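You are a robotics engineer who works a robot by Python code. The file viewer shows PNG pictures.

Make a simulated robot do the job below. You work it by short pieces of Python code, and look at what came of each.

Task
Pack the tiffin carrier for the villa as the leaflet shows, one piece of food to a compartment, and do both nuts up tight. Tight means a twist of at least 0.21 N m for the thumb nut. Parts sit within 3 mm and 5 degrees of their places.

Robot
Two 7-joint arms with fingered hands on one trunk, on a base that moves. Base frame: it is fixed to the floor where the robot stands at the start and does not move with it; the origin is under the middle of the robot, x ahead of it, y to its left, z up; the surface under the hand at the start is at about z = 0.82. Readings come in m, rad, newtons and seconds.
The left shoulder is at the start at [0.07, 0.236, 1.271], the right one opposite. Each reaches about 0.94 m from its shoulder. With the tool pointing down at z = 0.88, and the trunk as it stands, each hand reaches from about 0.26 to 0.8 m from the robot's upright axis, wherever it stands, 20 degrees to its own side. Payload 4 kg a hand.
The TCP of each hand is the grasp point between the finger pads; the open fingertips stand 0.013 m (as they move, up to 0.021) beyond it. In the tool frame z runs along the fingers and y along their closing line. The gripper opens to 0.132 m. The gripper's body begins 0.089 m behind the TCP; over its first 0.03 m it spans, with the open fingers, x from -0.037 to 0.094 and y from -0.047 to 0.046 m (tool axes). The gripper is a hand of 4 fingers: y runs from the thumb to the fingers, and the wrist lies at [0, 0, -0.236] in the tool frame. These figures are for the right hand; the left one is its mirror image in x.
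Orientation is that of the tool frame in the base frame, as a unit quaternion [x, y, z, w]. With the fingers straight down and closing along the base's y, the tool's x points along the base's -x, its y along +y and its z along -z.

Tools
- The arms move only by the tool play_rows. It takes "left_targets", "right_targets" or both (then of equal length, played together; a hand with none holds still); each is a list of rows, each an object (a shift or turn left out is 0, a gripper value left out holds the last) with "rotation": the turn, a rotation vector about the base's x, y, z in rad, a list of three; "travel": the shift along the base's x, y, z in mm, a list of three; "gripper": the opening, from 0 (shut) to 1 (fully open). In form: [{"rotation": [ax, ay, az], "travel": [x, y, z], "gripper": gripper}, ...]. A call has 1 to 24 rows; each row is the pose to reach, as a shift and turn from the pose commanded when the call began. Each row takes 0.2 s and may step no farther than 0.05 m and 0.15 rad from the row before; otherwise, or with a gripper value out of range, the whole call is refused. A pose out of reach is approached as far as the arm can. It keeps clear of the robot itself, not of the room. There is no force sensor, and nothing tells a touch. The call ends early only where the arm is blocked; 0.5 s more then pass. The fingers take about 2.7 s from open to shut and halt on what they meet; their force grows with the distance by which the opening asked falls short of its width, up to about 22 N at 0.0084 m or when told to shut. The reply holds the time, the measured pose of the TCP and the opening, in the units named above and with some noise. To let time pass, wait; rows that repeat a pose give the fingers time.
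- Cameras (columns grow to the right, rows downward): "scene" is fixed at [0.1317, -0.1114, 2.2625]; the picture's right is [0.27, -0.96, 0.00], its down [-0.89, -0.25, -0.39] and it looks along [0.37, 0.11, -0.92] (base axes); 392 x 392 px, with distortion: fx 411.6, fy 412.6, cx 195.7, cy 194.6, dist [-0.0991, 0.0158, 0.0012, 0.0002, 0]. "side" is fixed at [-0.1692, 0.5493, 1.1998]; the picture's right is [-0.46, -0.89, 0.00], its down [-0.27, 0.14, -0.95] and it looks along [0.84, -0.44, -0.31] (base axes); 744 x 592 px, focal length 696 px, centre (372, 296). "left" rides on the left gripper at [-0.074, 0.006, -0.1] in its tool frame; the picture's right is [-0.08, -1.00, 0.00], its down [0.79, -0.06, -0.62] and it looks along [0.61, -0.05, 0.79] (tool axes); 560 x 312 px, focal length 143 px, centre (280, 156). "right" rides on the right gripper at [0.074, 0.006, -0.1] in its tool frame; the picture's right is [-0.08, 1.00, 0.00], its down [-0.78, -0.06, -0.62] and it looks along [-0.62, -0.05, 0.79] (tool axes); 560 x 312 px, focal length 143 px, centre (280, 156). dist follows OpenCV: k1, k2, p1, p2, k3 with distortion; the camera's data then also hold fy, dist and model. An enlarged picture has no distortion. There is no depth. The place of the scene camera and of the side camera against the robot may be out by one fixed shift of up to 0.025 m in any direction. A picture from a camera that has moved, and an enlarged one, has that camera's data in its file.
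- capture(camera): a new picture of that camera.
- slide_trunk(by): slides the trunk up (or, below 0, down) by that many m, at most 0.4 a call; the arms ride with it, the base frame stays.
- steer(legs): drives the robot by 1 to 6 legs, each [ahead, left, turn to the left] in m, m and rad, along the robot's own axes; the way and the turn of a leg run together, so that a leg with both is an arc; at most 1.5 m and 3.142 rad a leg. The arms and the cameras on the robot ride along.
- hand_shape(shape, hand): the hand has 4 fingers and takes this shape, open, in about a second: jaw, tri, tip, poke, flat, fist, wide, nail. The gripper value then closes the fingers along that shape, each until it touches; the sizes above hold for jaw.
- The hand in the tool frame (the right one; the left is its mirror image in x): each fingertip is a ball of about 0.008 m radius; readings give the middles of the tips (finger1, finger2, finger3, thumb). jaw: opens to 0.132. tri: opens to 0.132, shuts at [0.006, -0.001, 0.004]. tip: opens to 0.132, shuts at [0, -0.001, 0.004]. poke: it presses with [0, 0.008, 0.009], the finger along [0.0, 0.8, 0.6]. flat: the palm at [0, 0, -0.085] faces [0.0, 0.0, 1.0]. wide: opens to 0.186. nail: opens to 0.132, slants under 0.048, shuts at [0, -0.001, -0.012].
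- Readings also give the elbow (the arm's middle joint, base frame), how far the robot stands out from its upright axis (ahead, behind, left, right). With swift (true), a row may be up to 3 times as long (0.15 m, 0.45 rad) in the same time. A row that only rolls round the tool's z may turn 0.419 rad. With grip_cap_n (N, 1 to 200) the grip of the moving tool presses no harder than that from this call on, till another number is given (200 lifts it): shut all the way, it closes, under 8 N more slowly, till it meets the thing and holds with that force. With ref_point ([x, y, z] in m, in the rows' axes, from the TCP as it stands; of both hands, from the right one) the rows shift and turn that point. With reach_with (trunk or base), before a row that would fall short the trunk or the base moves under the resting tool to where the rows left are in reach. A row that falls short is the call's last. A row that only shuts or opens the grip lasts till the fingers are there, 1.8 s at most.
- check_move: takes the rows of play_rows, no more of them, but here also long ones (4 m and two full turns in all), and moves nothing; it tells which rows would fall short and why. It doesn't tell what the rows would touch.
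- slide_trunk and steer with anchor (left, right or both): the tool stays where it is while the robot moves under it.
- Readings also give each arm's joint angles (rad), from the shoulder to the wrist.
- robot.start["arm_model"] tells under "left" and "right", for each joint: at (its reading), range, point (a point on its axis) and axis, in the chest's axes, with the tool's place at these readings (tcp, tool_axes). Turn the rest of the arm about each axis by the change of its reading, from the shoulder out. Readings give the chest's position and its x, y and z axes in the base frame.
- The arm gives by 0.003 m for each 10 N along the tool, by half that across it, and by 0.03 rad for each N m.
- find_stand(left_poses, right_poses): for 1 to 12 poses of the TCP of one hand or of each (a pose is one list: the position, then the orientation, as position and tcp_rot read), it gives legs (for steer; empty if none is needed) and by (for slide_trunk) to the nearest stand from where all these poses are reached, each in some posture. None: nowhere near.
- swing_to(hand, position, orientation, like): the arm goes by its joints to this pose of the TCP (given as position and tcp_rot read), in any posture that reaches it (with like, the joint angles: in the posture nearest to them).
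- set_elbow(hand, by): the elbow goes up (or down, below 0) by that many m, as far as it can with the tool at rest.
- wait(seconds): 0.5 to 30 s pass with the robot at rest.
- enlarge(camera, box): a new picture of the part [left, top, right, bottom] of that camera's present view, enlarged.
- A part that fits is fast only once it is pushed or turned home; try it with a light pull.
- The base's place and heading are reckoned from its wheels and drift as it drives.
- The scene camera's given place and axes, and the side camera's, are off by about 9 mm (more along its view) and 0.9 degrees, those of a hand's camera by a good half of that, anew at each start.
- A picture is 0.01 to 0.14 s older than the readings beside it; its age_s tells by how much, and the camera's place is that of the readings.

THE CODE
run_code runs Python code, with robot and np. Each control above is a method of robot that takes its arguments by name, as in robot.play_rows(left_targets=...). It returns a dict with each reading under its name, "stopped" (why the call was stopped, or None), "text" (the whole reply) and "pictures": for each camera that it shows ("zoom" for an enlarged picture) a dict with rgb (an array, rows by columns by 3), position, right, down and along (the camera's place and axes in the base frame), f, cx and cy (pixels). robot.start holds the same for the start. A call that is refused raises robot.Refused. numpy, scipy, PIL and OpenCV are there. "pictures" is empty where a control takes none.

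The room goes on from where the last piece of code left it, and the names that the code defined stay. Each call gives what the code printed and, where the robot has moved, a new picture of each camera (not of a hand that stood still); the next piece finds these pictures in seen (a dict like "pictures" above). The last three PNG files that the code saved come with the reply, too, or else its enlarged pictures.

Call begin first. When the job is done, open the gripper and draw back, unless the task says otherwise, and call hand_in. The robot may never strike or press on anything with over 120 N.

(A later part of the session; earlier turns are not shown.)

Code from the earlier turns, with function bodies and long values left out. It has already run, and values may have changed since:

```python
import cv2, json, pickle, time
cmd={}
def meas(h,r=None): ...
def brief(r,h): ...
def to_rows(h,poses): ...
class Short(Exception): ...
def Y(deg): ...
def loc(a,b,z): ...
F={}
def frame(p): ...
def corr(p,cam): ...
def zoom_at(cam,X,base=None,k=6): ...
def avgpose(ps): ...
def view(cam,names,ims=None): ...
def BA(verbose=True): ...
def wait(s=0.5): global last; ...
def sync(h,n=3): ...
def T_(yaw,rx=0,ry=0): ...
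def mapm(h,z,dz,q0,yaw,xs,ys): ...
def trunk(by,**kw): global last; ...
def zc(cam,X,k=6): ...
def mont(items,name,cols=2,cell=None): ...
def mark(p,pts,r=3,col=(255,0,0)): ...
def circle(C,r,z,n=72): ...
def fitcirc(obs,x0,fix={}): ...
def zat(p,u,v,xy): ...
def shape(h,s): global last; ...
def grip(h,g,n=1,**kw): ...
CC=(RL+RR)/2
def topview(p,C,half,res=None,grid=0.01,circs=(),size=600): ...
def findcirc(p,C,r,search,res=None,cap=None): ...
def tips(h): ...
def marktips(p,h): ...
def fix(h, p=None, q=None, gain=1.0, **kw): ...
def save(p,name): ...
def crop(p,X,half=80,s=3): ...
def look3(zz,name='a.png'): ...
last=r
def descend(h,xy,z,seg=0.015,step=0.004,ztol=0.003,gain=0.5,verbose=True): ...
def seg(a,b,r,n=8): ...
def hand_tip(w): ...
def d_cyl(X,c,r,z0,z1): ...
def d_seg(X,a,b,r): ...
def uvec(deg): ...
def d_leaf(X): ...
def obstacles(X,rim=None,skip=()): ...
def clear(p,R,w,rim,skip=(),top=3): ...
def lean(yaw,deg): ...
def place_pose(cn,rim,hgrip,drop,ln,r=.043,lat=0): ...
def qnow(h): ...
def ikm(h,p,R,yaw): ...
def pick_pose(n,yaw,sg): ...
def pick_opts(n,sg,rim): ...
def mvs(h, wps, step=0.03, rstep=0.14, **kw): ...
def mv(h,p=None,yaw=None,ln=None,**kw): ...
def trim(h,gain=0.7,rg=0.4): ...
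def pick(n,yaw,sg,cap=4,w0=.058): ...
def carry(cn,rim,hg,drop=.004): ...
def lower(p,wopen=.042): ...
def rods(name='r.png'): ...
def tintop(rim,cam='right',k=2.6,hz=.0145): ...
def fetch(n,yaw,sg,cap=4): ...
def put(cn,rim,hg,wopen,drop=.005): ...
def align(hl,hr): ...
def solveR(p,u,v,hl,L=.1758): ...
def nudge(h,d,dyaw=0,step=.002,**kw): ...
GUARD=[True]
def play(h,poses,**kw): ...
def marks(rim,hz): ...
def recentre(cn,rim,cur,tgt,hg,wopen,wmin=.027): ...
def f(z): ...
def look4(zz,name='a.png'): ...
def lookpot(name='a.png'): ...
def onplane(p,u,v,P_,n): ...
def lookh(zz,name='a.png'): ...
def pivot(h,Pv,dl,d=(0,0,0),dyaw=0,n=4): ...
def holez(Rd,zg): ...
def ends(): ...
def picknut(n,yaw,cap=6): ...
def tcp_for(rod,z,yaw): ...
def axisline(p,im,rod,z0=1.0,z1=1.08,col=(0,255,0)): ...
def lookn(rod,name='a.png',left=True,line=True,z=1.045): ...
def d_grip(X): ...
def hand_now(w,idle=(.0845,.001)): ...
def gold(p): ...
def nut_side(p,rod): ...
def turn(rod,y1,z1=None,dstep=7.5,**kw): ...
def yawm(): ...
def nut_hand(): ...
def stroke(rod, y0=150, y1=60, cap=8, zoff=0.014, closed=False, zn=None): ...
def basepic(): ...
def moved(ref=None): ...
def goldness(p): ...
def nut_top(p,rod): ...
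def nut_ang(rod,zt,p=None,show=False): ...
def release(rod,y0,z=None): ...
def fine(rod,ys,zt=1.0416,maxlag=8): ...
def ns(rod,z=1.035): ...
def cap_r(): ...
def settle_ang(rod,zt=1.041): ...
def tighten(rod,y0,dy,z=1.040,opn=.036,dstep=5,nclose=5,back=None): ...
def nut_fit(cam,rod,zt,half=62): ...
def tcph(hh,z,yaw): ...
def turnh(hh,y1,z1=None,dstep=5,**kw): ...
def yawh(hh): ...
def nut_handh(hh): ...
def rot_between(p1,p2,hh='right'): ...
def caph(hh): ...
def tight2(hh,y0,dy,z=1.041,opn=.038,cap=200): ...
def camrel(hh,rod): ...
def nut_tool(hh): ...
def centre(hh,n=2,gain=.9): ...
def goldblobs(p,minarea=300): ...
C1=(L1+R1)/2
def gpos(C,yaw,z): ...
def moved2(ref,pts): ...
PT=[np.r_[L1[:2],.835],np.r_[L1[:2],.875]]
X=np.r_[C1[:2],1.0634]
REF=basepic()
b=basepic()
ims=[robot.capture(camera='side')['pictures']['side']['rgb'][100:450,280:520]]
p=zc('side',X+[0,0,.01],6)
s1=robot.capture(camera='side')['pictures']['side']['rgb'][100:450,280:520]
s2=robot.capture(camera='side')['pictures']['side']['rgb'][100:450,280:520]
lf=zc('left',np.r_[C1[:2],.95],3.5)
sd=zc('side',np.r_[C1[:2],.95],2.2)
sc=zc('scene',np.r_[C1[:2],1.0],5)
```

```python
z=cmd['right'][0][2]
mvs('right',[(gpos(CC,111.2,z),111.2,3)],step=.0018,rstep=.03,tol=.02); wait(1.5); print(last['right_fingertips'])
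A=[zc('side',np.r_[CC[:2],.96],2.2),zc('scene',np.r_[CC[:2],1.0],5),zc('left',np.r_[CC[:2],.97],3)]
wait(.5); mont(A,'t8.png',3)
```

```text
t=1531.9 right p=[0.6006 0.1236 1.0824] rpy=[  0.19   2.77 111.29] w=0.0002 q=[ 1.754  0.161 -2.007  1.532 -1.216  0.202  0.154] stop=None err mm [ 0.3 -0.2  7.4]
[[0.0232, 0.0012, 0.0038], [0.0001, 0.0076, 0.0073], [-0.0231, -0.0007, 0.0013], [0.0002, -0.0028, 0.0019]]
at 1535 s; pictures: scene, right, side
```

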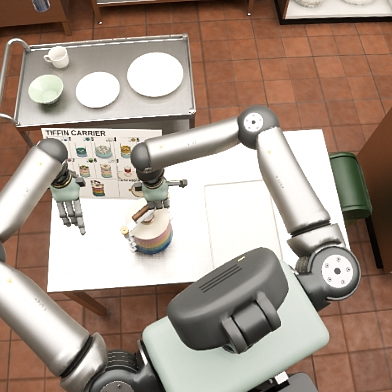

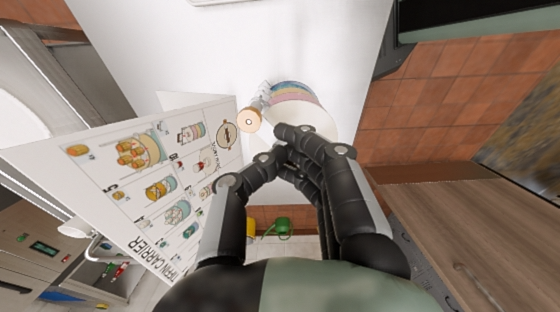

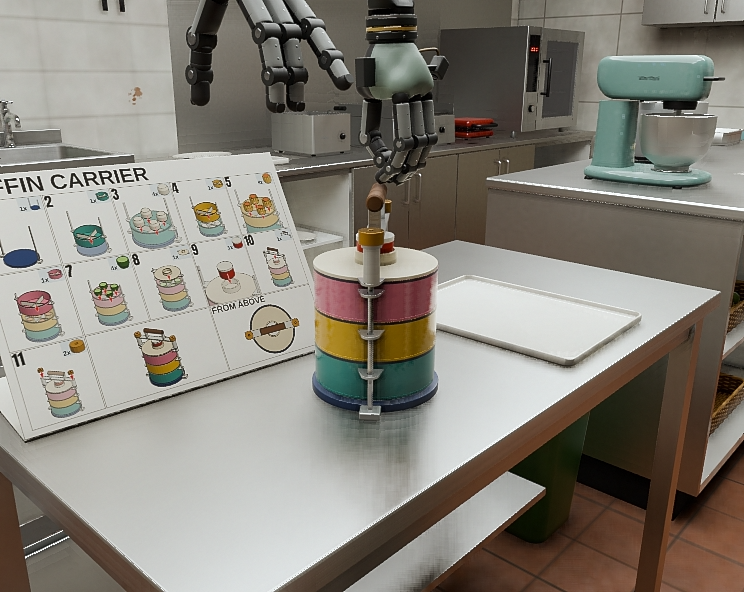

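```python
print(last['text'])
mv('right',cmd['right'][0]+[0,0,.02],step=.004,tol=.03); mv('right',cmd['right'][0]+[0,0,.04],None,0,step=.01,tol=.03)
mv('right',[.67,-.03,1.14],step=.02,tol=.03); wait(.5); print(cmd['right'][0],meas('right')[0])
C3=np.array([.57,.16,1.0408])
sd=zc('side',C3-[0,0,.1],2.2); sc=zc('scene',C3-[0,0,.02],6); lf=zc('left',C3-[0,0,.02],4)
A=[topview(sc,C3,.11,size=880),topview(lf,C3,.11,size=880)]
wait(.5); mont(A,'u1.png',2)
```

```text
time: 1534.5
left_position: [0.4975, 0.3412, 1.1798]
left_tcp_rot: [0.825, -0.566, 0.002, 0.001]
left_grip_width: 0.1187
left_shape: tri
left_fingertips: [[-0.0227, 0.0671, 0.0054], [-0.0003, 0.0672, 0.0062], [0.023, 0.1018, -0.0124], [-0.0005, -0.0692, 0.0037]]
left_joint angles: [2.007, 0.447, -2.166, 1.503, -1.196, 0.417, -0.918]
left_elbow: [0.2143, 0.3115, 1.5717]
right_position: [0.601, 0.1235, 1.0825]
right_tcp_rot: [0.826, -0.563, 0.018, 0.015]
right_grip_width: 0.0002
right_shape: jaw
right_fingertips: [[0.0232, 0.0012, 0.0038], [0.0001, 0.0076, 0.0073], [-0.0231, -0.0007, 0.0013], [0.0002, -0.0028, 0.0019]]
right_joint angles: [1.754, 0.162, -2.007, 1.532, -1.215, 0.201, 0.152]
right_elbow: [0.6638, -0.1233, 1.5014]
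trunk travel left (down, up): [-0.926, 0.014]
robot x, y, heading: [0.1782, -0.2027, 0.736]
stands out: [0.68, 0.288, 0.447, 0.337]
chest position: [0.184, -0.1994, 1.4481]
chest axes: [[0.7426, 0.6697, -0.0038], [-0.6697, 0.7426, -0.0008], [0.0023, 0.0031, 1.0]]
t=1539.0 right p=[0.5994 0.1252 1.0959] rpy=[  0.22   2.93 111.29] w=0.0002 q=[ 1.775  0.164 -1.991  1.541 -1.239  0.218  0.155] stop=None err mm [-0.9  1.4  0.9]
t=1540.3 right p=[0.5993 0.1255 1.1353] rpy=[ -0.19   0.28 111.09] w=0.0002 q=[ 1.855  0.218 -1.957  1.616 -1.241  0.258  0.182] stop=None err mm [-1.   1.7  0.3]
t=1543.4 right p=[ 0.6695 -0.0295  1.1405] rpy=[ -0.13   0.19 111.09] w=0.0002 q=[ 1.932  0.691 -2.018  2.004 -1.267  0.159  0.07 ] stop=None err mm [-0.5  0.5  0.5]
[ 0.67 -0.03  1.14] [ 0.6695 -0.0296  1.1404]
at 1546 s; pictures: scene, right, side, u1.png
```

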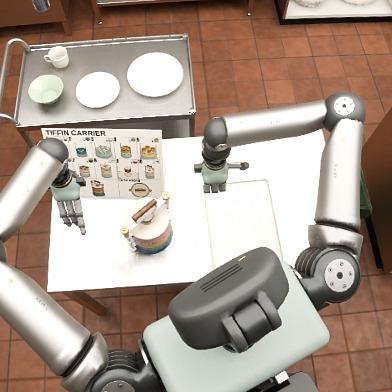

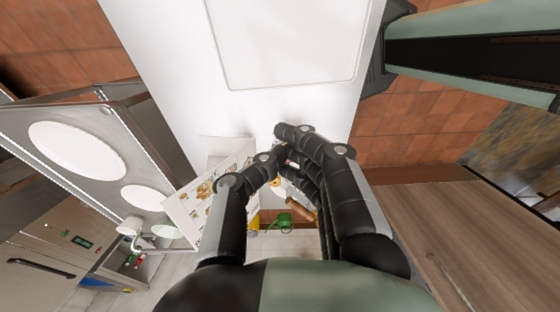

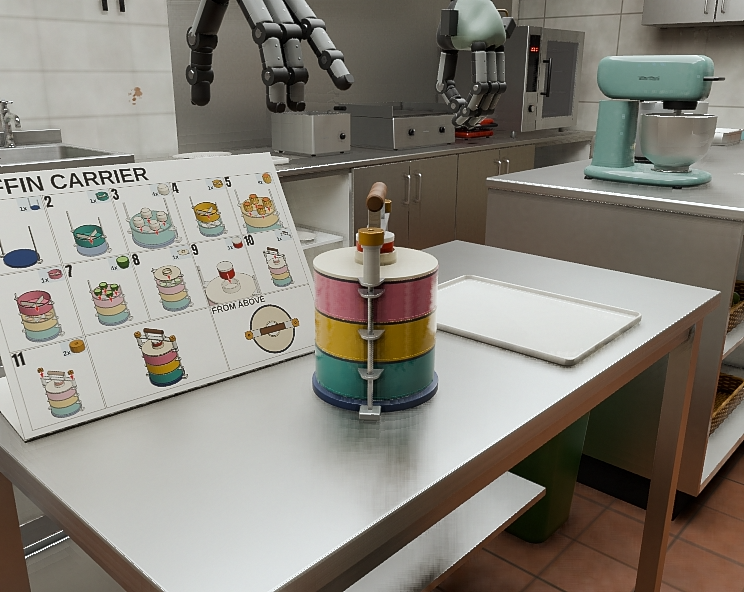

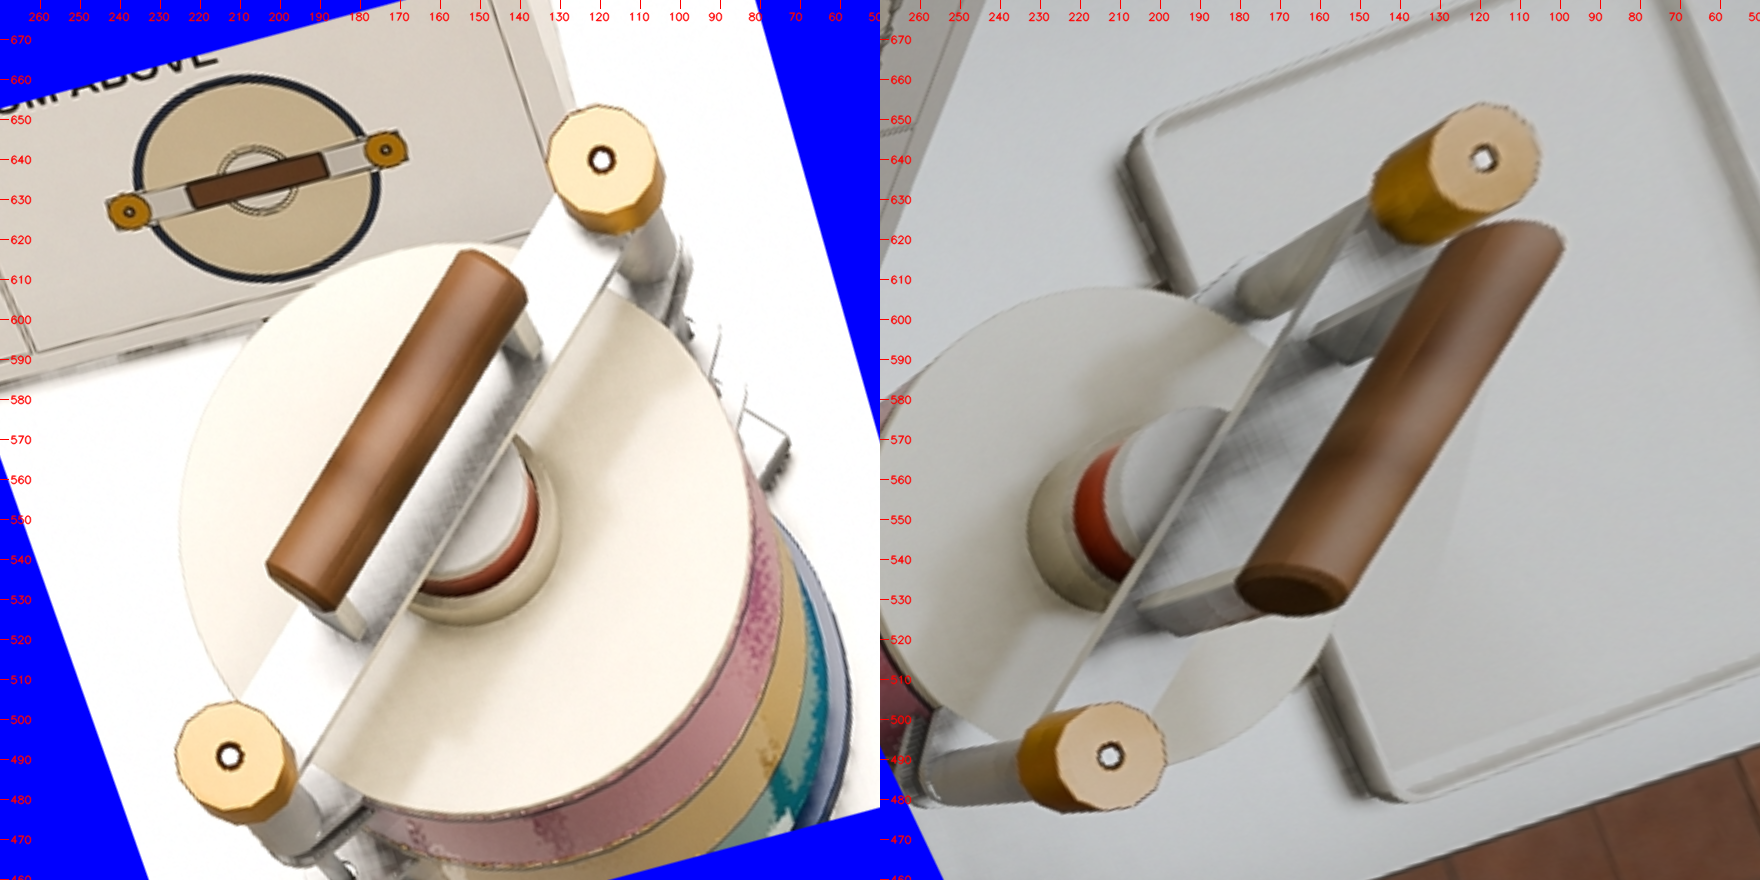

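```python
RL=np.array([.4908,.2124,1.04]); RR=np.array([.6400,.1195,1.04]); ax=np.degrees(np.arctan2(*(RL-RR)[1::-1])); print(ax)
ROD={'left':RL.copy(),'right':RR.copy()}; NOh={'left':np.array([0,-.0013,0]),'right':np.array([0,-.0013,0])}
for hh in ROD: print(ikm(hh,tcph(hh,1.013,ax),Y(ax),ax))
GUARD[0]=False
shape('right','tip'); grip('right',.044/.132,2,grip_cap_n=8); shape('left','tip'); grip('left',.044/.132,2,grip_cap_n=8)
mv('right',tcph('right',1.13,ax),ax,0,step=.02); mv('right',tcph('right',1.065,ax),step=.012)
mv('left',tcph('left',1.14,ax),ax,0,step=.02); mv('left',tcph('left',1.065,ax),step=.012); wait(.5)
centre('left',3); centre('right',3)
```

```text
148.09137092625247
(np.float64(0.42), array([ 1.6776,  0.3416, -2.1239,  1.6803, -1.0467,  0.0455,  0.032 ]))
(np.float64(0.39), array([ 1.6345,  0.2082, -2.0868,  1.4208, -1.0809,  0.1335, -0.6211]))
t=1557.6 right p=[0.6387 0.119  1.1314] rpy=[  0.     0.   147.59] w=0.0439 q=[ 1.883  0.25  -2.051  1.574 -1.169  0.298 -0.532] stop=None err mm [-0.6  0.6  1.4]
t=1559.4 right p=[0.6389 0.1192 1.0664] rpy=[  0.14  -0.08 147.59] w=0.0439 q=[ 1.765  0.227 -2.096  1.517 -1.098  0.209 -0.553] stop=None err mm [-0.4  0.8  1.4]
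t=1561.2 left p=[0.488  0.2115 1.1391] rpy=[  0.02   0.36 148.2 ] w=0.0447 q=[ 1.869  0.429 -1.957  1.826 -1.246  0.195  0.087] stop=None err mm [-2.1  0.2 -0.9]
t=1563.7 left p=[0.4888 0.2115 1.0645] rpy=[ -0.06   0.22 148.2 ] w=0.0447 q=[ 1.749  0.396 -2.033  1.766 -1.15   0.084  0.061] stop=None err mm [-1.3  0.2 -0.5]
left nut in tool [ 1.1 -3.3 23.7] angle 8.2
left nut in tool [ 0.3 -1.4 23.7] angle 7.8
right nut in tool [ 0.7 -3.2 23.7] angle 21.2
right nut in tool [ 0.4 -1.7 23.7] angle 21.2
at 1566 s; pictures: scene, right, left, side, 3610_zoom.png, 3612_zoom.png, 3616_zoom.png
```

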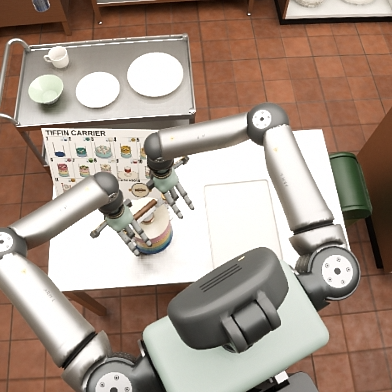

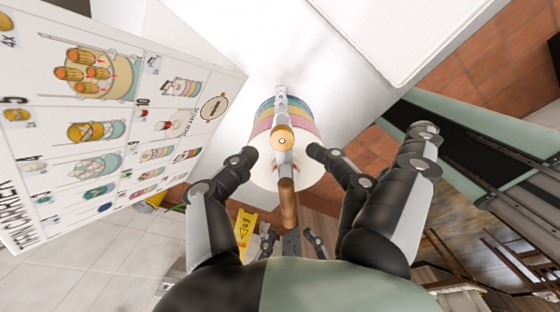

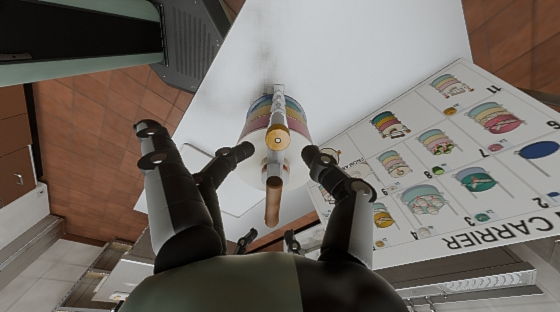

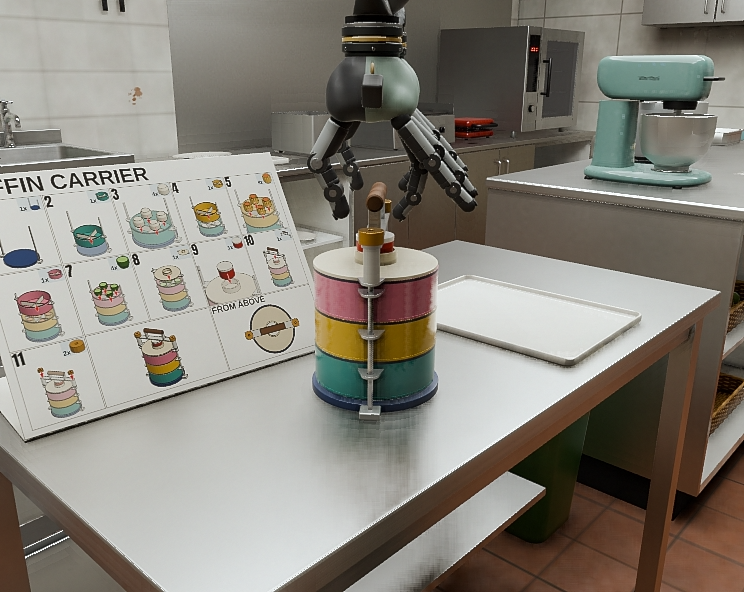

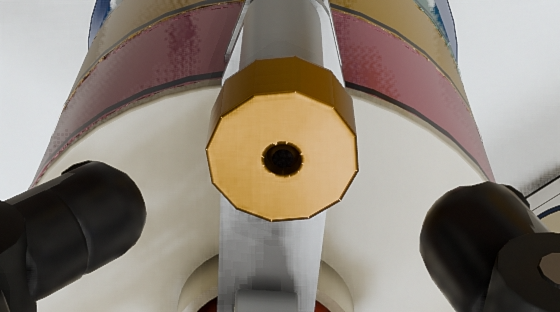

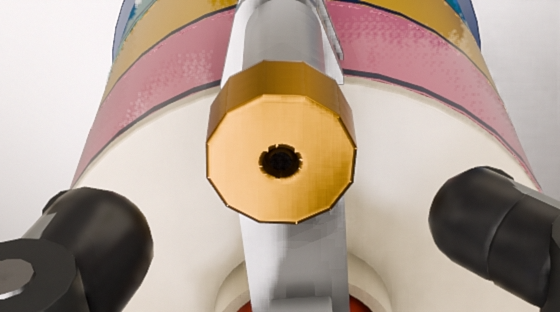

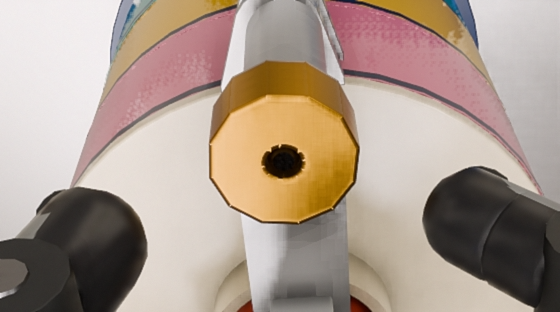

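```python
def play2(poses,tol=.006,verbose=True,**kw):
    # poses: list of ((pL,RL,gL),(pR,RR,gR))
    global last
    for i in range(0,len(poses),24):
        ch=poses[i:i+24]
        r=robot.play_rows(left_targets=to_rows('left',[c[0] for c in ch]),right_targets=to_rows('right',[c[1] for c in ch]),**kw); last=r
        cmd['left']=(ch[-1][0][0].copy(),ch[-1][0][1]); cmd['right']=(ch[-1][1][0].copy(),ch[-1][1][1])
        e={hh:np.round((meas(hh)[0]-cmd[hh][0])*1000,1) for hh in cmd}
        if r['stopped'] or max(np.linalg.norm(v) for v in e.values())>tol*1000: print('SHORT2',e,r['stopped']); raise Short(r['stopped'])
    if verbose: print('err',e,'w',r['left_grip_width'],r['right_grip_width'])
    return r
def grip2(g,n=2,**kw): return play2([((cmd['left'][0],cmd['left'][1],g),(cmd['right'][0],cmd['right'][1],g))]*n,**kw)
def shift2(d,step=.002,**kw):
    d=np.array(d,float); n=max(1,int(np.ceil(np.linalg.norm(d)/step)))
    return play2([tuple((cmd[hh][0]+d*i/n,cmd[hh][1],None) for hh in ('left','right')) for i in range(1,n+1)],**kw)
shift2([0,0,-.024],.005); wait(.5); centre('left',2); centre('right',2)
shift2([0,0,-.028],.004); wait(.5)
C3=(RL+RR)/2; BP=np.r_[C3[:2],.84]; REF=basepic(); PT=[np.r_[RL[:2],.835],np.r_[RL[:2],.875]]
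grip2(.024/.132,2); print(moved2(REF,PT))
grip2(.004/.132,3,grip_cap_n=8); wait(1.0); print(last['left_fingertips'],last['right_fingertips'],moved2(REF,PT),brief(last,'left'),brief(last,'right'))
A=[zc('side',np.r_[RL[:2],1.01],6),zc('left',np.r_[RL[:2],1.01],3),zc('right',np.r_[RR[:2],1.01],3)]; wait(.5); mont(A,'u2.png',3)
```

```text
err {'left': array([-2.3,  1. , -0.6]), 'right': array([ 1.2, -0.2,  2.2])} w 0.0447 0.0439
left nut in tool [ 0.3 -1.3 -0.3] angle 7.7
right nut in tool [-0.  -1.  -0.3] angle 21.3
err {'left': array([-1.2,  0.7, -2. ]), 'right': array([-0. , -0.6,  1.4])} w 0.0447 0.0439
err {'left': array([-1.3,  0.6, -1.9]), 'right': array([-0.2, -0.7,  1.5])} w 0.0247 0.0229
[(0, 0, 1.0), (0, 0, 1.0)]
err {'left': array([-1.1, -0.7,  0.1]), 'right': array([-0.2, -0.5,  1.3])} w 0.0046 0.004
[[-0.0228, 0.1024, -0.012], [-0.0003, 0.0097, 0.005], [0.0234, 0.1034, -0.0123], [0.0006, -0.0121, 0.0024]] [[0.023, 0.1032, -0.0114], [-0.0009, 0.0089, 0.0047], [-0.0235, 0.1027, -0.0121], [0.0002, -0.0124, 0.004]] [(23, 28, 0.89), (23, 26, 0.95)] t=1576.6 left p=[0.4906 0.2118 1.013 ] rpy=[ -0.06   0.22 148.2 ] w=0.0046 q=[ 1.658  0.36  -2.086  1.691 -1.075  0.021  0.026] stop=None t=1576.6 right p=[0.6405 0.119  1.0142] rpy=[  0.03  -0.11 147.84] w=0.004 q=[ 1.689  0.187 -2.166  1.447 -1.012  0.18  -0.567] stop=None
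at 1577 s; pictures: scene, right, left, side
```

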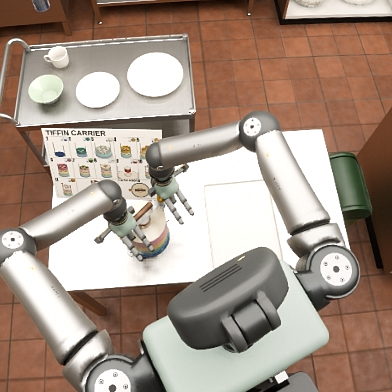

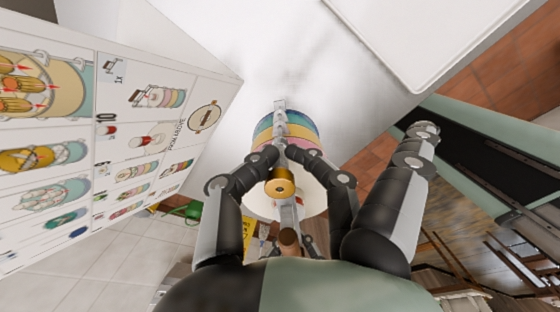

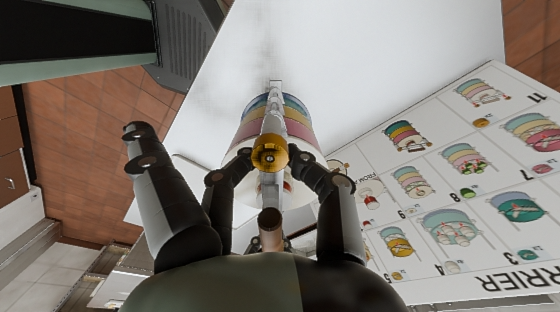

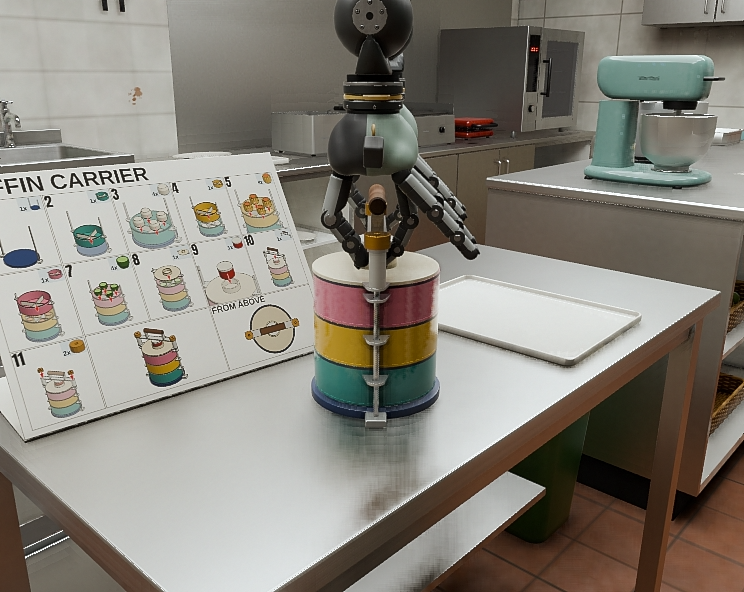

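```python
for w in (.010,.018,.028,.046):
    grip2(w/.132,2,verbose=False); print(w,moved2(REF,PT))
wait(.5)
print(brief(last,'left'),brief(last,'right'))
A=[zc('side',np.r_[RL[:2],1.01],6),zc('left',np.r_[RL[:2],1.01],3),zc('right',np.r_[RR[:2],1.01],3)]
shift2([0,0,.05],.004); print(moved2(REF,PT)); shift2([0,0,.06],.015); wait(.5)
import os,glob,linecache
print(os.getcwd(), len(glob.glob('*_zoom.png')))
print({k:np.round(v,4).tolist() for k,v in F.items()})
```

```text
0.01 [(23, 28, 0.89), (23, 26, 0.95)]
0.018 [(23, 28, 0.89), (23, 26, 0.95)]
0.028 [(23, 28, 0.89), (23, 26, 0.95)]
0.046 [(23, 28, 0.89), (23, 26, 0.95)]
t=1582.4 left p=[0.4905 0.2118 1.0132] rpy=[ -0.06   0.22 148.06] w=0.0457 q=[ 1.658  0.36  -2.086  1.691 -1.075  0.021  0.026] stop=None t=1582.4 right p=[0.6405 0.119  1.0142] rpy=[  0.03  -0.11 147.84] w=0.0453 q=[ 1.689  0.187 -2.166  1.447 -1.012  0.18  -0.567] stop=None
err {'left': array([-1.4, -1. , -0.5]), 'right': array([0.2, 0.9, 0.8])} w 0.0457 0.0453
[(23, 28, 0.89), (23, 26, 0.95)]
err {'left': array([-0.9, -0.4, -1.2]), 'right': array([1.5, 0.6, 1.5])} w 0.0457 0.0453
/workdir/runs/start0 0
{'G1': [0.7616, -0.134, 0.8529], 'G2': [0.6693, -0.1205, 0.8529], 'G3': [0.5955, -0.1132, 0.8529], 'G4': [0.5865, -0.2451, 0.853], 'O1': [0.7104, -0.0434, 0.8558], 'O2': [0.6418, -0.0652, 0.8558], 'O3': [0.5588, -0.1886, 0.8559], 'O4': [0.7791, -0.1967, 0.8559], 'W1': [0.7725, -0.0402, 0.855], 'W2': [0.8405, -0.1478, 0.855], 'W3': [0.7058, -0.1891, 0.855], 'W4': [0.6558, -0.2215, 0.855], 'HL': [0.4457, 0.1516, 0.8635], 'HR': [0.4673, -0.0229, 0.8636], 'N1': [0.6274, -0.4065, 0.8348], 'N2': [0.6615, -0.4967, 0.8347]}
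at 1587 s; pictures: scene, right, left, side, 3659_zoom.png, 3661_zoom.png, 3664_zoom.png
```

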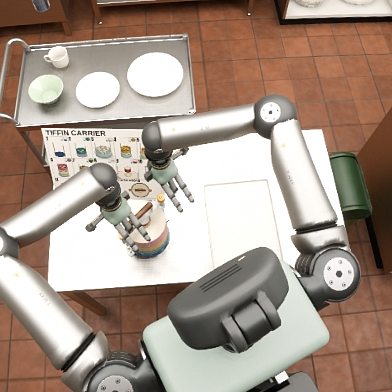

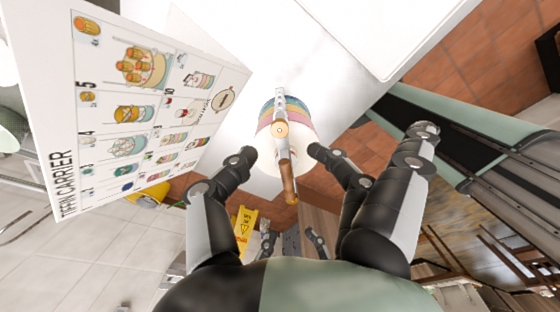

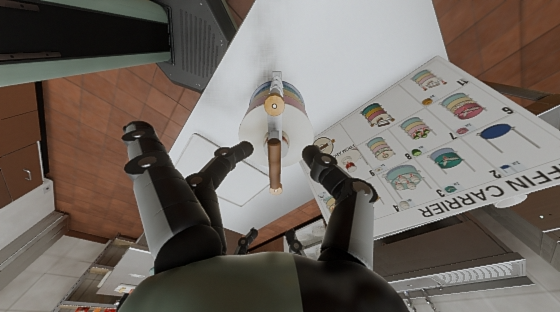

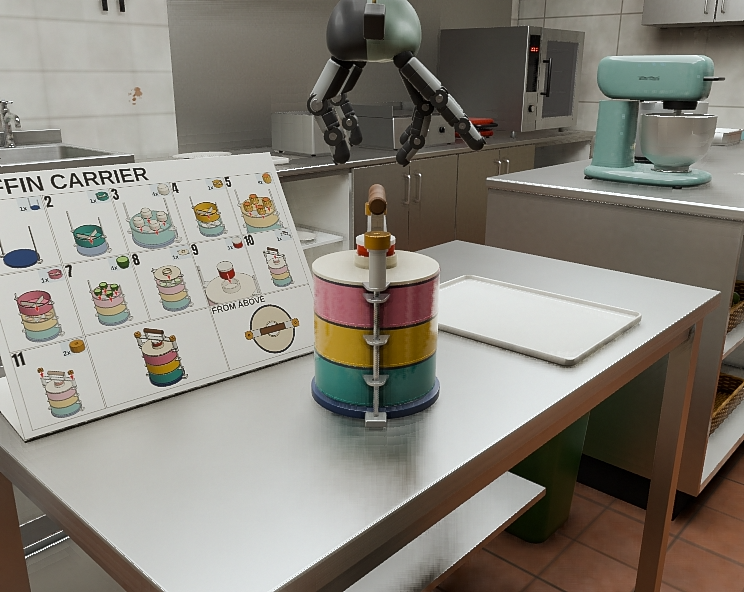

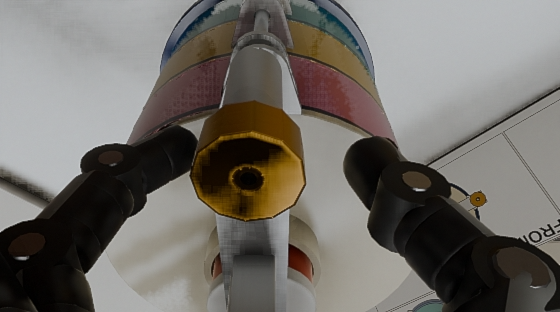

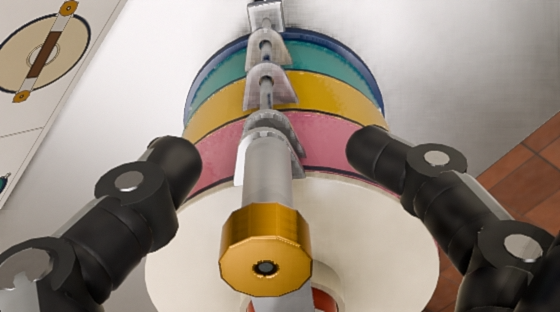

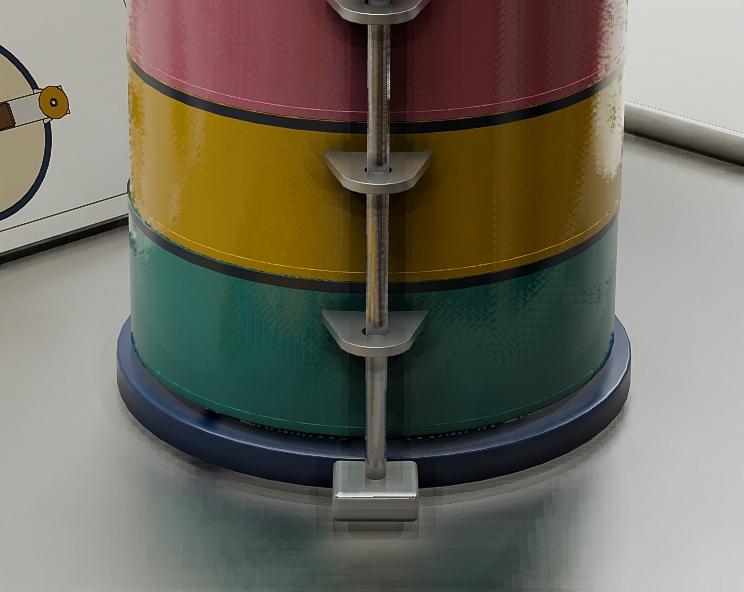

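```python
import types
fs=[(f.__code__.co_filename,f.__code__.co_firstlineno,n) for n,f in list(globals().items()) if isinstance(f,types.FunctionType) and f.__code__.co_filename.startswith('code')]
from collections import defaultdict
D=defaultdict(list)
for fn,l,n in fs: D[int(fn[4:])].append(n)
for k in sorted(D):
    if k<110: print(k,D[k])
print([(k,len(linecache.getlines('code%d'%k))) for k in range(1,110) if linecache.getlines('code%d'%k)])
```

```text
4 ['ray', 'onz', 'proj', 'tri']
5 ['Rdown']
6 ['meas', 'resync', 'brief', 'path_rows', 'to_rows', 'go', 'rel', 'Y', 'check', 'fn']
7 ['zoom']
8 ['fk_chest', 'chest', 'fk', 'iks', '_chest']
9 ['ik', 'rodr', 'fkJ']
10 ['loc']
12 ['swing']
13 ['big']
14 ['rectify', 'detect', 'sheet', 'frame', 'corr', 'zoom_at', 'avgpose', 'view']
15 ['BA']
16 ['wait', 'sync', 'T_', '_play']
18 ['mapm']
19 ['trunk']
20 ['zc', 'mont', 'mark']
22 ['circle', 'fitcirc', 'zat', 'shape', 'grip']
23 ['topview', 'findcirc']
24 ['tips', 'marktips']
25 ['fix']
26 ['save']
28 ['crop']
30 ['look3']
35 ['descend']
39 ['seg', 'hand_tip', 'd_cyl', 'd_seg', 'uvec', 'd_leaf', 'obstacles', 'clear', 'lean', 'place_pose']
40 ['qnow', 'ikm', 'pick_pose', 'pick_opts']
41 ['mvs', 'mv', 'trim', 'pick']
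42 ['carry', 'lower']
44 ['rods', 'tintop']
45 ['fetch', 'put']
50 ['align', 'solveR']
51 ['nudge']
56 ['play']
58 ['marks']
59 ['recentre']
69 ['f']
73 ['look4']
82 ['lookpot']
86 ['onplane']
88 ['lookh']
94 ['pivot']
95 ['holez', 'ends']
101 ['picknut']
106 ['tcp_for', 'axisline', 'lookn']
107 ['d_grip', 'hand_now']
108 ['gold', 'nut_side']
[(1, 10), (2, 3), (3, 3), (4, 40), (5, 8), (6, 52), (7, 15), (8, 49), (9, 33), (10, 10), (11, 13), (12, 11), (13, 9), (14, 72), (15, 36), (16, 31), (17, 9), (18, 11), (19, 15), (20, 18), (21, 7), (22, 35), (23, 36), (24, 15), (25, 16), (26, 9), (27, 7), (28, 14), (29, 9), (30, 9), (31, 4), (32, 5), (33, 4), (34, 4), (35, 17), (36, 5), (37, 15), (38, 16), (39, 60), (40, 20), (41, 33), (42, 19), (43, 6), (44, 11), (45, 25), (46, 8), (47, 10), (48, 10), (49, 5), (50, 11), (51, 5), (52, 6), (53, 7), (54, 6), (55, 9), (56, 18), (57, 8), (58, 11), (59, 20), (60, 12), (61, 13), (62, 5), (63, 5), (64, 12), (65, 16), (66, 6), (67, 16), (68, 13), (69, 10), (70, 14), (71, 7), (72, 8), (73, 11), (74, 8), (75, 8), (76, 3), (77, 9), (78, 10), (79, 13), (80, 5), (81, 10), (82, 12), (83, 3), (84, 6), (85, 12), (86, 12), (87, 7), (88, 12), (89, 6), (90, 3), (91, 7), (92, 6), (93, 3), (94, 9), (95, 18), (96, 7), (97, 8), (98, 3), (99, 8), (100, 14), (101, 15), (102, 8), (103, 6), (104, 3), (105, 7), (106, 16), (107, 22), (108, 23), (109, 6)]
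at 1587 s; pictures: none, as the robot has not moved
```

```python
def hole(p,X,half=.02):
    # centre of a nut's top face from a rectified view: dark ring of the bore
    im=topview(p,X,half,size=200,grid=0).astype(float); G=(im[...,0]-im[...,2])/(im.sum(2)+30); br=im.sum(2)
    m=((G>.08)&(br>.6*np.percentile(br[G>.08],80))).astype('uint8'); n,l,st,c=cv2.connectedComponentsWithStats(m); k=1+np.argmax(st[1:,4])
    cs,hi=cv2.findContours((l==k).astype('uint8'),cv2.RETR_CCOMP,cv2.CHAIN_APPROX_NONE)
    hs=[c_ for c_,h_ in zip(cs,hi[0]) if h_[3]>=0 and cv2.contourArea(c_)>300]; c_=max(hs,key=cv2.contourArea); M=cv2.moments(c_)
    u,v=M['m10']/M['m00']+.5,M['m01']/M['m00']+.5; r=2*half/200
    return np.array([X[0]+half-v*r,X[1]+half-u*r,X[2]])
def locate(Lg,Rg,z=1.0408):
    out=[]
    for g in (Lg,Rg):
        X=np.r_[g[:2],z]; out.append(hole(zc('scene',X,6),X,.028))
    L,R=out; ax=np.degrees(np.arctan2(*(L-R)[1::-1])); C=(L+R)/2
    print('L',L,'R',R,'len',round(np.linalg.norm(L-R)*1000,1),'axis',round(ax,1),'centre',C,'off',np.round((C-CC)[:2]*1000,1)); return L,R,C,ax
mv('left',[.47,.33,1.18],130,0,step=.025); mv('left',[.48,.38,1.18],111,0,step=.025)
mv('right',[.67,-.03,1.14],130,0,step=.025); shape('right','jaw'); grip('right',.05/.132,2); wait(.5)
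L1,R1,C1,ax=locate(RL+[-.015,.005,0],RR+[-.015,.008,0])
```

```text
t=1589.2 left p=[0.468  0.3306 1.179 ] rpy=[  0.21   0.35 130.1 ] w=0.0457 q=[ 2.     0.552 -2.093  1.639 -1.253  0.347 -0.557] stop=None err mm [-2.   0.6 -1. ]
t=1590.2 left p=[0.4795 0.3804 1.1786] rpy=[  0.03   0.16 111.19] w=0.0457 q=[ 2.007  0.501 -2.189  1.45  -1.218  0.424 -1.03 ] stop=None err mm [-0.5  0.4 -1.4]
t=1592.1 right p=[ 0.6698 -0.0309  1.1404] rpy=[  0.15  -0.06 129.95] w=0.0453 q=[ 1.97   0.684 -2.07   2.009 -1.225  0.178 -0.257] stop=None err mm [-0.2 -0.9  0.4]
L [0.473  0.2147 1.0408] R [0.6284 0.1324 1.0408] len 175.8 axis 152.1 centre [0.5507 0.1736 1.0408] off [-50.6  49.4]
at 1596 s; pictures: scene, right, left, side, 3675_zoom.png, 3677_zoom.png
```

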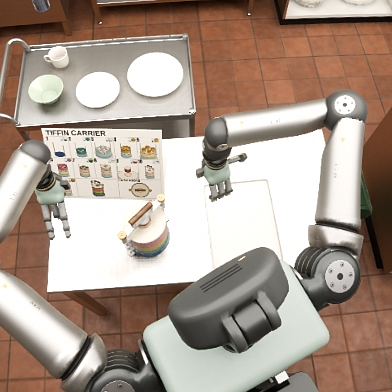

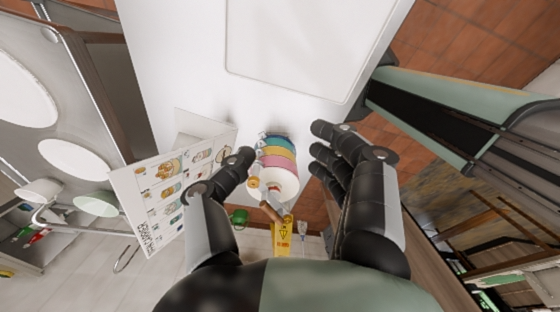

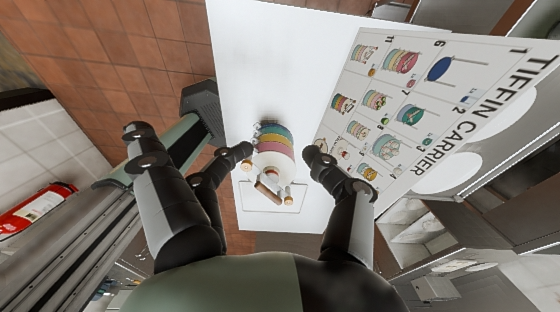

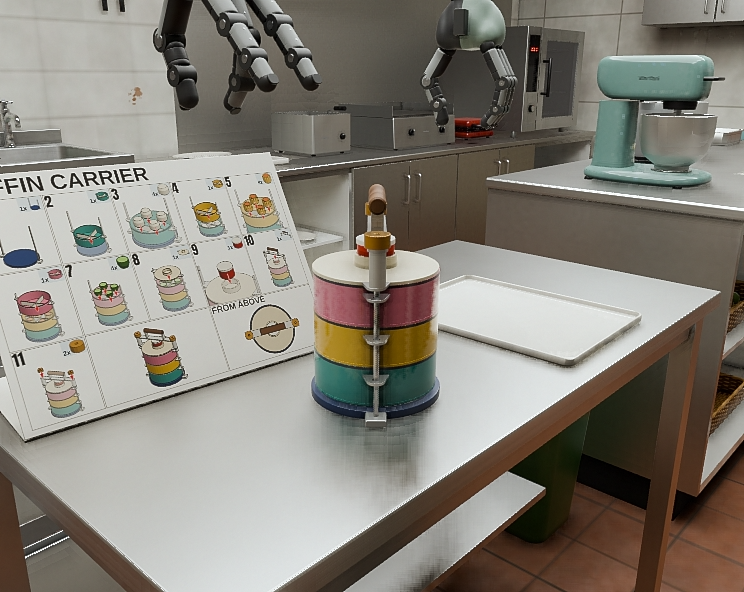

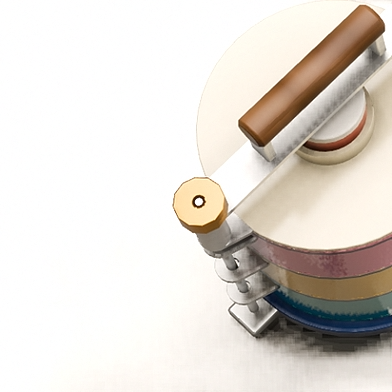

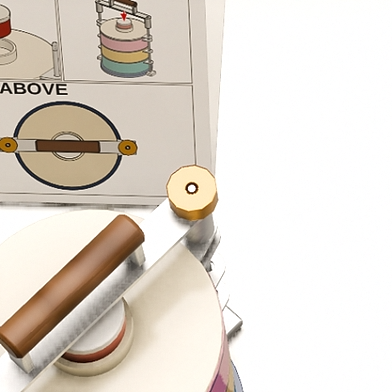

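```python
mvs('right',[([.60,.09,1.14],140,0),(gpos(C1,ax,1.13),ax,0)],step=.02,verbose=False)
mv('right',gpos(C1,ax,1.095),step=.01,verbose=False); trim('right',.5); mv('right',gpos(C1,ax,1.07),step=.006,verbose=False); trim('right',.5); mv('right',gpos(C1,ax,1.046),step=.004); wait(.5)
BP=np.r_[C1[:2],.84]; REF=basepic(); PT=[np.r_[L1[:2],.835],np.r_[L1[:2],.875]]
for w in (.025,.014,.007):
    grip('right',w/.132,2,grip_cap_n=200); wait(.5); print(w,last['right_grip_width'],last['right_fingertips'][1::2],moved2(REF,PT))
for i in range(9):
    nudge('right',[0,0,2],step=.001,tol=.01,verbose=False); wait(.5); m_=moved2(REF,PT); print(round(cmd['right'][0][2],4),meas('right')[0],last['right_grip_width'],last['right_fingertips'],m_)
    if m_[0][1]<-9 or abs(m_[0][0])>15 or m_[0][2]<.8: break
X=np.r_[C1[:2],1.062]; p=zc('side',X-[0,0,.02],6); b=basepic(); lf=zc('left',np.r_[C1[:2],.86],4); wait(.5); mont([p,b,lf],'u3.png',3)
```

```text
t=1603.3 right p=[0.5479 0.1749 1.0474] rpy=[  0.11   0.03 152.09] w=0.0493 q=[ 1.721 -0.014 -2.079  1.422 -1.087  0.218 -0.469] stop=None err mm [-2.3  2.2  1.4]
0.025 0.0253 [[0.0006, 0.0195, 0.0047], [0.0006, -0.023, 0.0041]] [(0, 0, 1.0), (0, 0, 1.0)]
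0.014 0.0152 [[0.0005, 0.0148, 0.0051], [0.0002, -0.0168, 0.0031]] [(0, 0, 1.0), (0, 0, 1.0)]
0.007 0.0066 [[0.0002, 0.0115, 0.0045], [0.0001, -0.0131, 0.0041]] [(0, 0, 1.0), (0, 0, 0.99)]
1.048 [0.5481 0.1727 1.0476] 0.0066 [[0.0236, 0.0106, 0.0045], [0.0002, 0.0115, 0.0045], [-0.023, 0.0113, 0.0054], [0.0001, -0.0131, 0.0041]] [(0, 0, 1.0), (0, 1, 0.97)]
1.05 [0.5489 0.1723 1.0501] 0.0066 [[0.0236, 0.0106, 0.0045], [0.0002, 0.0115, 0.0045], [-0.023, 0.0113, 0.0054], [0.0001, -0.0139, 0.0042]] [(0, 0, 1.0), (0, 1, 0.97)]
1.052 [0.548  0.1727 1.0529] 0.0065 [[0.0236, 0.0106, 0.0045], [0.0002, 0.0115, 0.0045], [-0.023, 0.0113, 0.0054], [0.0001, -0.0139, 0.0042]] [(0, 0, 1.0), (0, 1, 0.97)]
1.054 [0.5488 0.1728 1.0541] 0.0066 [[0.0224, 0.0111, 0.0046], [0.0002, 0.0115, 0.0045], [-0.0231, 0.012, 0.0046], [0.0001, -0.0139, 0.0042]] [(0, 0, 1.0), (0, 1, 0.97)]
1.056 [0.5488 0.1728 1.0548] 0.0066 [[0.0224, 0.0111, 0.0046], [0.0001, 0.0127, 0.0066], [-0.0231, 0.012, 0.0046], [0.0001, -0.0139, 0.0042]] [(0, 0, 1.0), (0, 1, 0.97)]
1.058 [0.5491 0.1735 1.0572] 0.0068 [[0.0235, 0.0128, 0.0054], [0.0001, 0.0127, 0.0066], [-0.0232, 0.0128, 0.0052], [0.0, -0.0152, 0.0043]] [(0, 0, 1.0), (0, 1, 0.97)]
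1.06 [0.5485 0.172  1.0596] 0.0068 [[0.0235, 0.0128, 0.0054], [0.0001, 0.0127, 0.0066], [-0.0232, 0.0128, 0.0052], [0.0, -0.0152, 0.0043]] [(0, 0, 1.0), (0, 1, 0.96)]
1.062 [0.5484 0.1727 1.0597] 0.0069 [[0.0235, 0.0128, 0.0054], [0.0001, 0.0127, 0.0066], [-0.0232, 0.0128, 0.0052], [0.0, -0.0152, 0.0043]] [(0, 0, 1.0), (0, 1, 0.97)]
1.064 [0.5495 0.1722 1.0634] 0.0094 [[0.0231, 0.012, 0.005], [0.0005, 0.0118, 0.0048], [-0.0237, 0.0119, 0.005], [0.0007, -0.0153, 0.004]] [(0, 0, 1.0), (0, 1, 0.97)]
at 1622 s; pictures: scene, right, side
```

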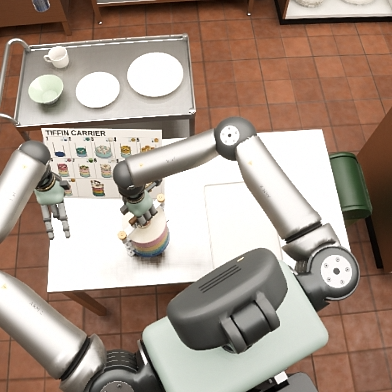

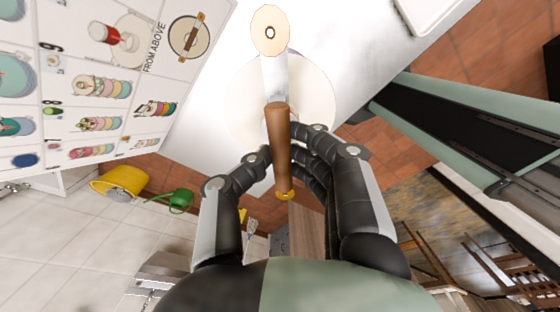

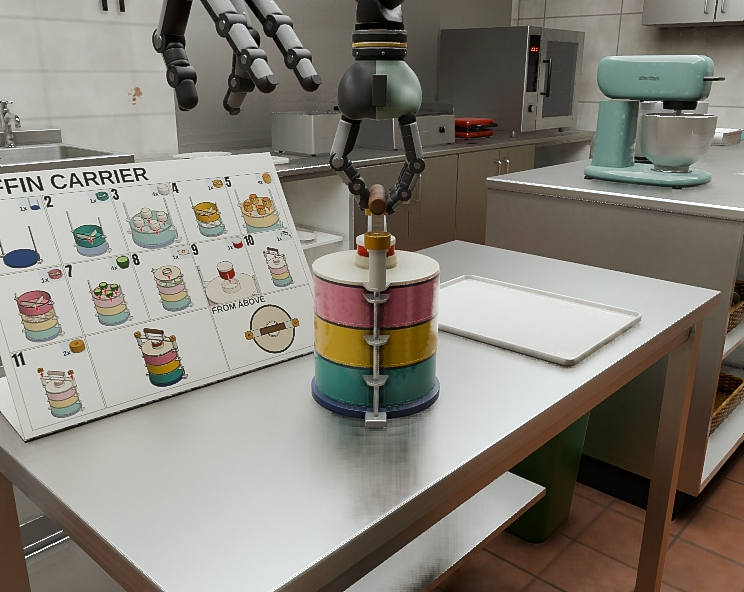

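```python
mv('right',gpos(C1,ax,1.050),step=.002,tol=.01,verbose=False)
for w in (.014,.025,.05): grip('right',w/.132,2)
print(moved2(REF,PT))
mv('right',gpos(C1,ax,1.10),step=.01,verbose=False); mv('right',np.r_[R1[:2],1.135],step=.02,verbose=False)
RL=np.r_[L1[:2],1.04]; RR=np.r_[R1[:2],1.04]; ROD={'left':RL.copy(),'right':RR.copy()}
shape('right','tip'); grip('right',.044/.132,2,grip_cap_n=8)
yL,yR=ax+9.7,ax-6.9
for hh,y in (('left',yL),('right',yR)): print(ikm(hh,tcph(hh,1.039,y),Y(y),y))
mv('right',tcph('right',1.12,yR),yR,0,step=.02,verbose=False); mv('right',tcph('right',1.062,yR),step=.012)
mv('left',tcph('left',1.15,yL),yL,0,step=.02,verbose=False); mv('left',tcph('left',1.062,yL),step=.012); wait(.5)
centre('left',2); centre('right',2)
shift2([0,0,-.0225],.005); wait(.5); aL=centre('left',3); aR=centre('right',3); print(yL,yR,(aL-yL+15)%30-15,(aR-yR+15)%30-15)
```

```text
[(0, 0, 1.0), (0, 0, 0.99)]
(np.float64(0.41), array([ 1.7437,  0.3868, -2.1303,  1.7721, -1.0582,  0.0615,  0.3041]))
(np.float64(0.38), array([ 1.6897,  0.1746, -2.0911,  1.431 , -1.0888,  0.1826, -0.5294]))
t=1636.8 right p=[0.6263 0.1318 1.0621] rpy=[  0.29   0.21 145.2 ] w=0.0459 q=[ 1.773  0.176 -2.108  1.494 -1.087  0.232 -0.48 ] stop=None err mm [-1.3  0.5  0.1]
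t=1641.1 left p=[0.4714 0.2125 1.0594] rpy=[ -0.15   0.21 161.7 ] w=0.0457 q=[ 1.773  0.428 -2.072  1.833 -1.119  0.066  0.321] stop=None err mm [-1.2 -1.  -2.6]
left nut in tool [ 1.3 -3.9 20.7] angle 11.8
left nut in tool [ 0.1 -1.9 20.7] angle 11.6
right nut in tool [-0.  -3.6 20.7] angle 25.5
right nut in tool [-0.2 -1.1 20.7] angle 25.4
err {'left': array([-1.8, -0.2, -0.8]), 'right': array([-0.9,  0.3,  0.2])} w 0.0457 0.0459
left nut in tool [-0.1 -0.8 -1.8] angle 11.7
right nut in tool [ 0.3 -1.8 -1.8] angle 25.8
right nut in tool [ 0.6 -1.3 -1.8] angle 25.6
161.77218951502618 145.1721895150262 -0.07218951502619575 0.42781048497380425
at 1648 s; pictures: scene, right, left, side, 3774_zoom.png, 3776_zoom.png, 3780_zoom.png
```

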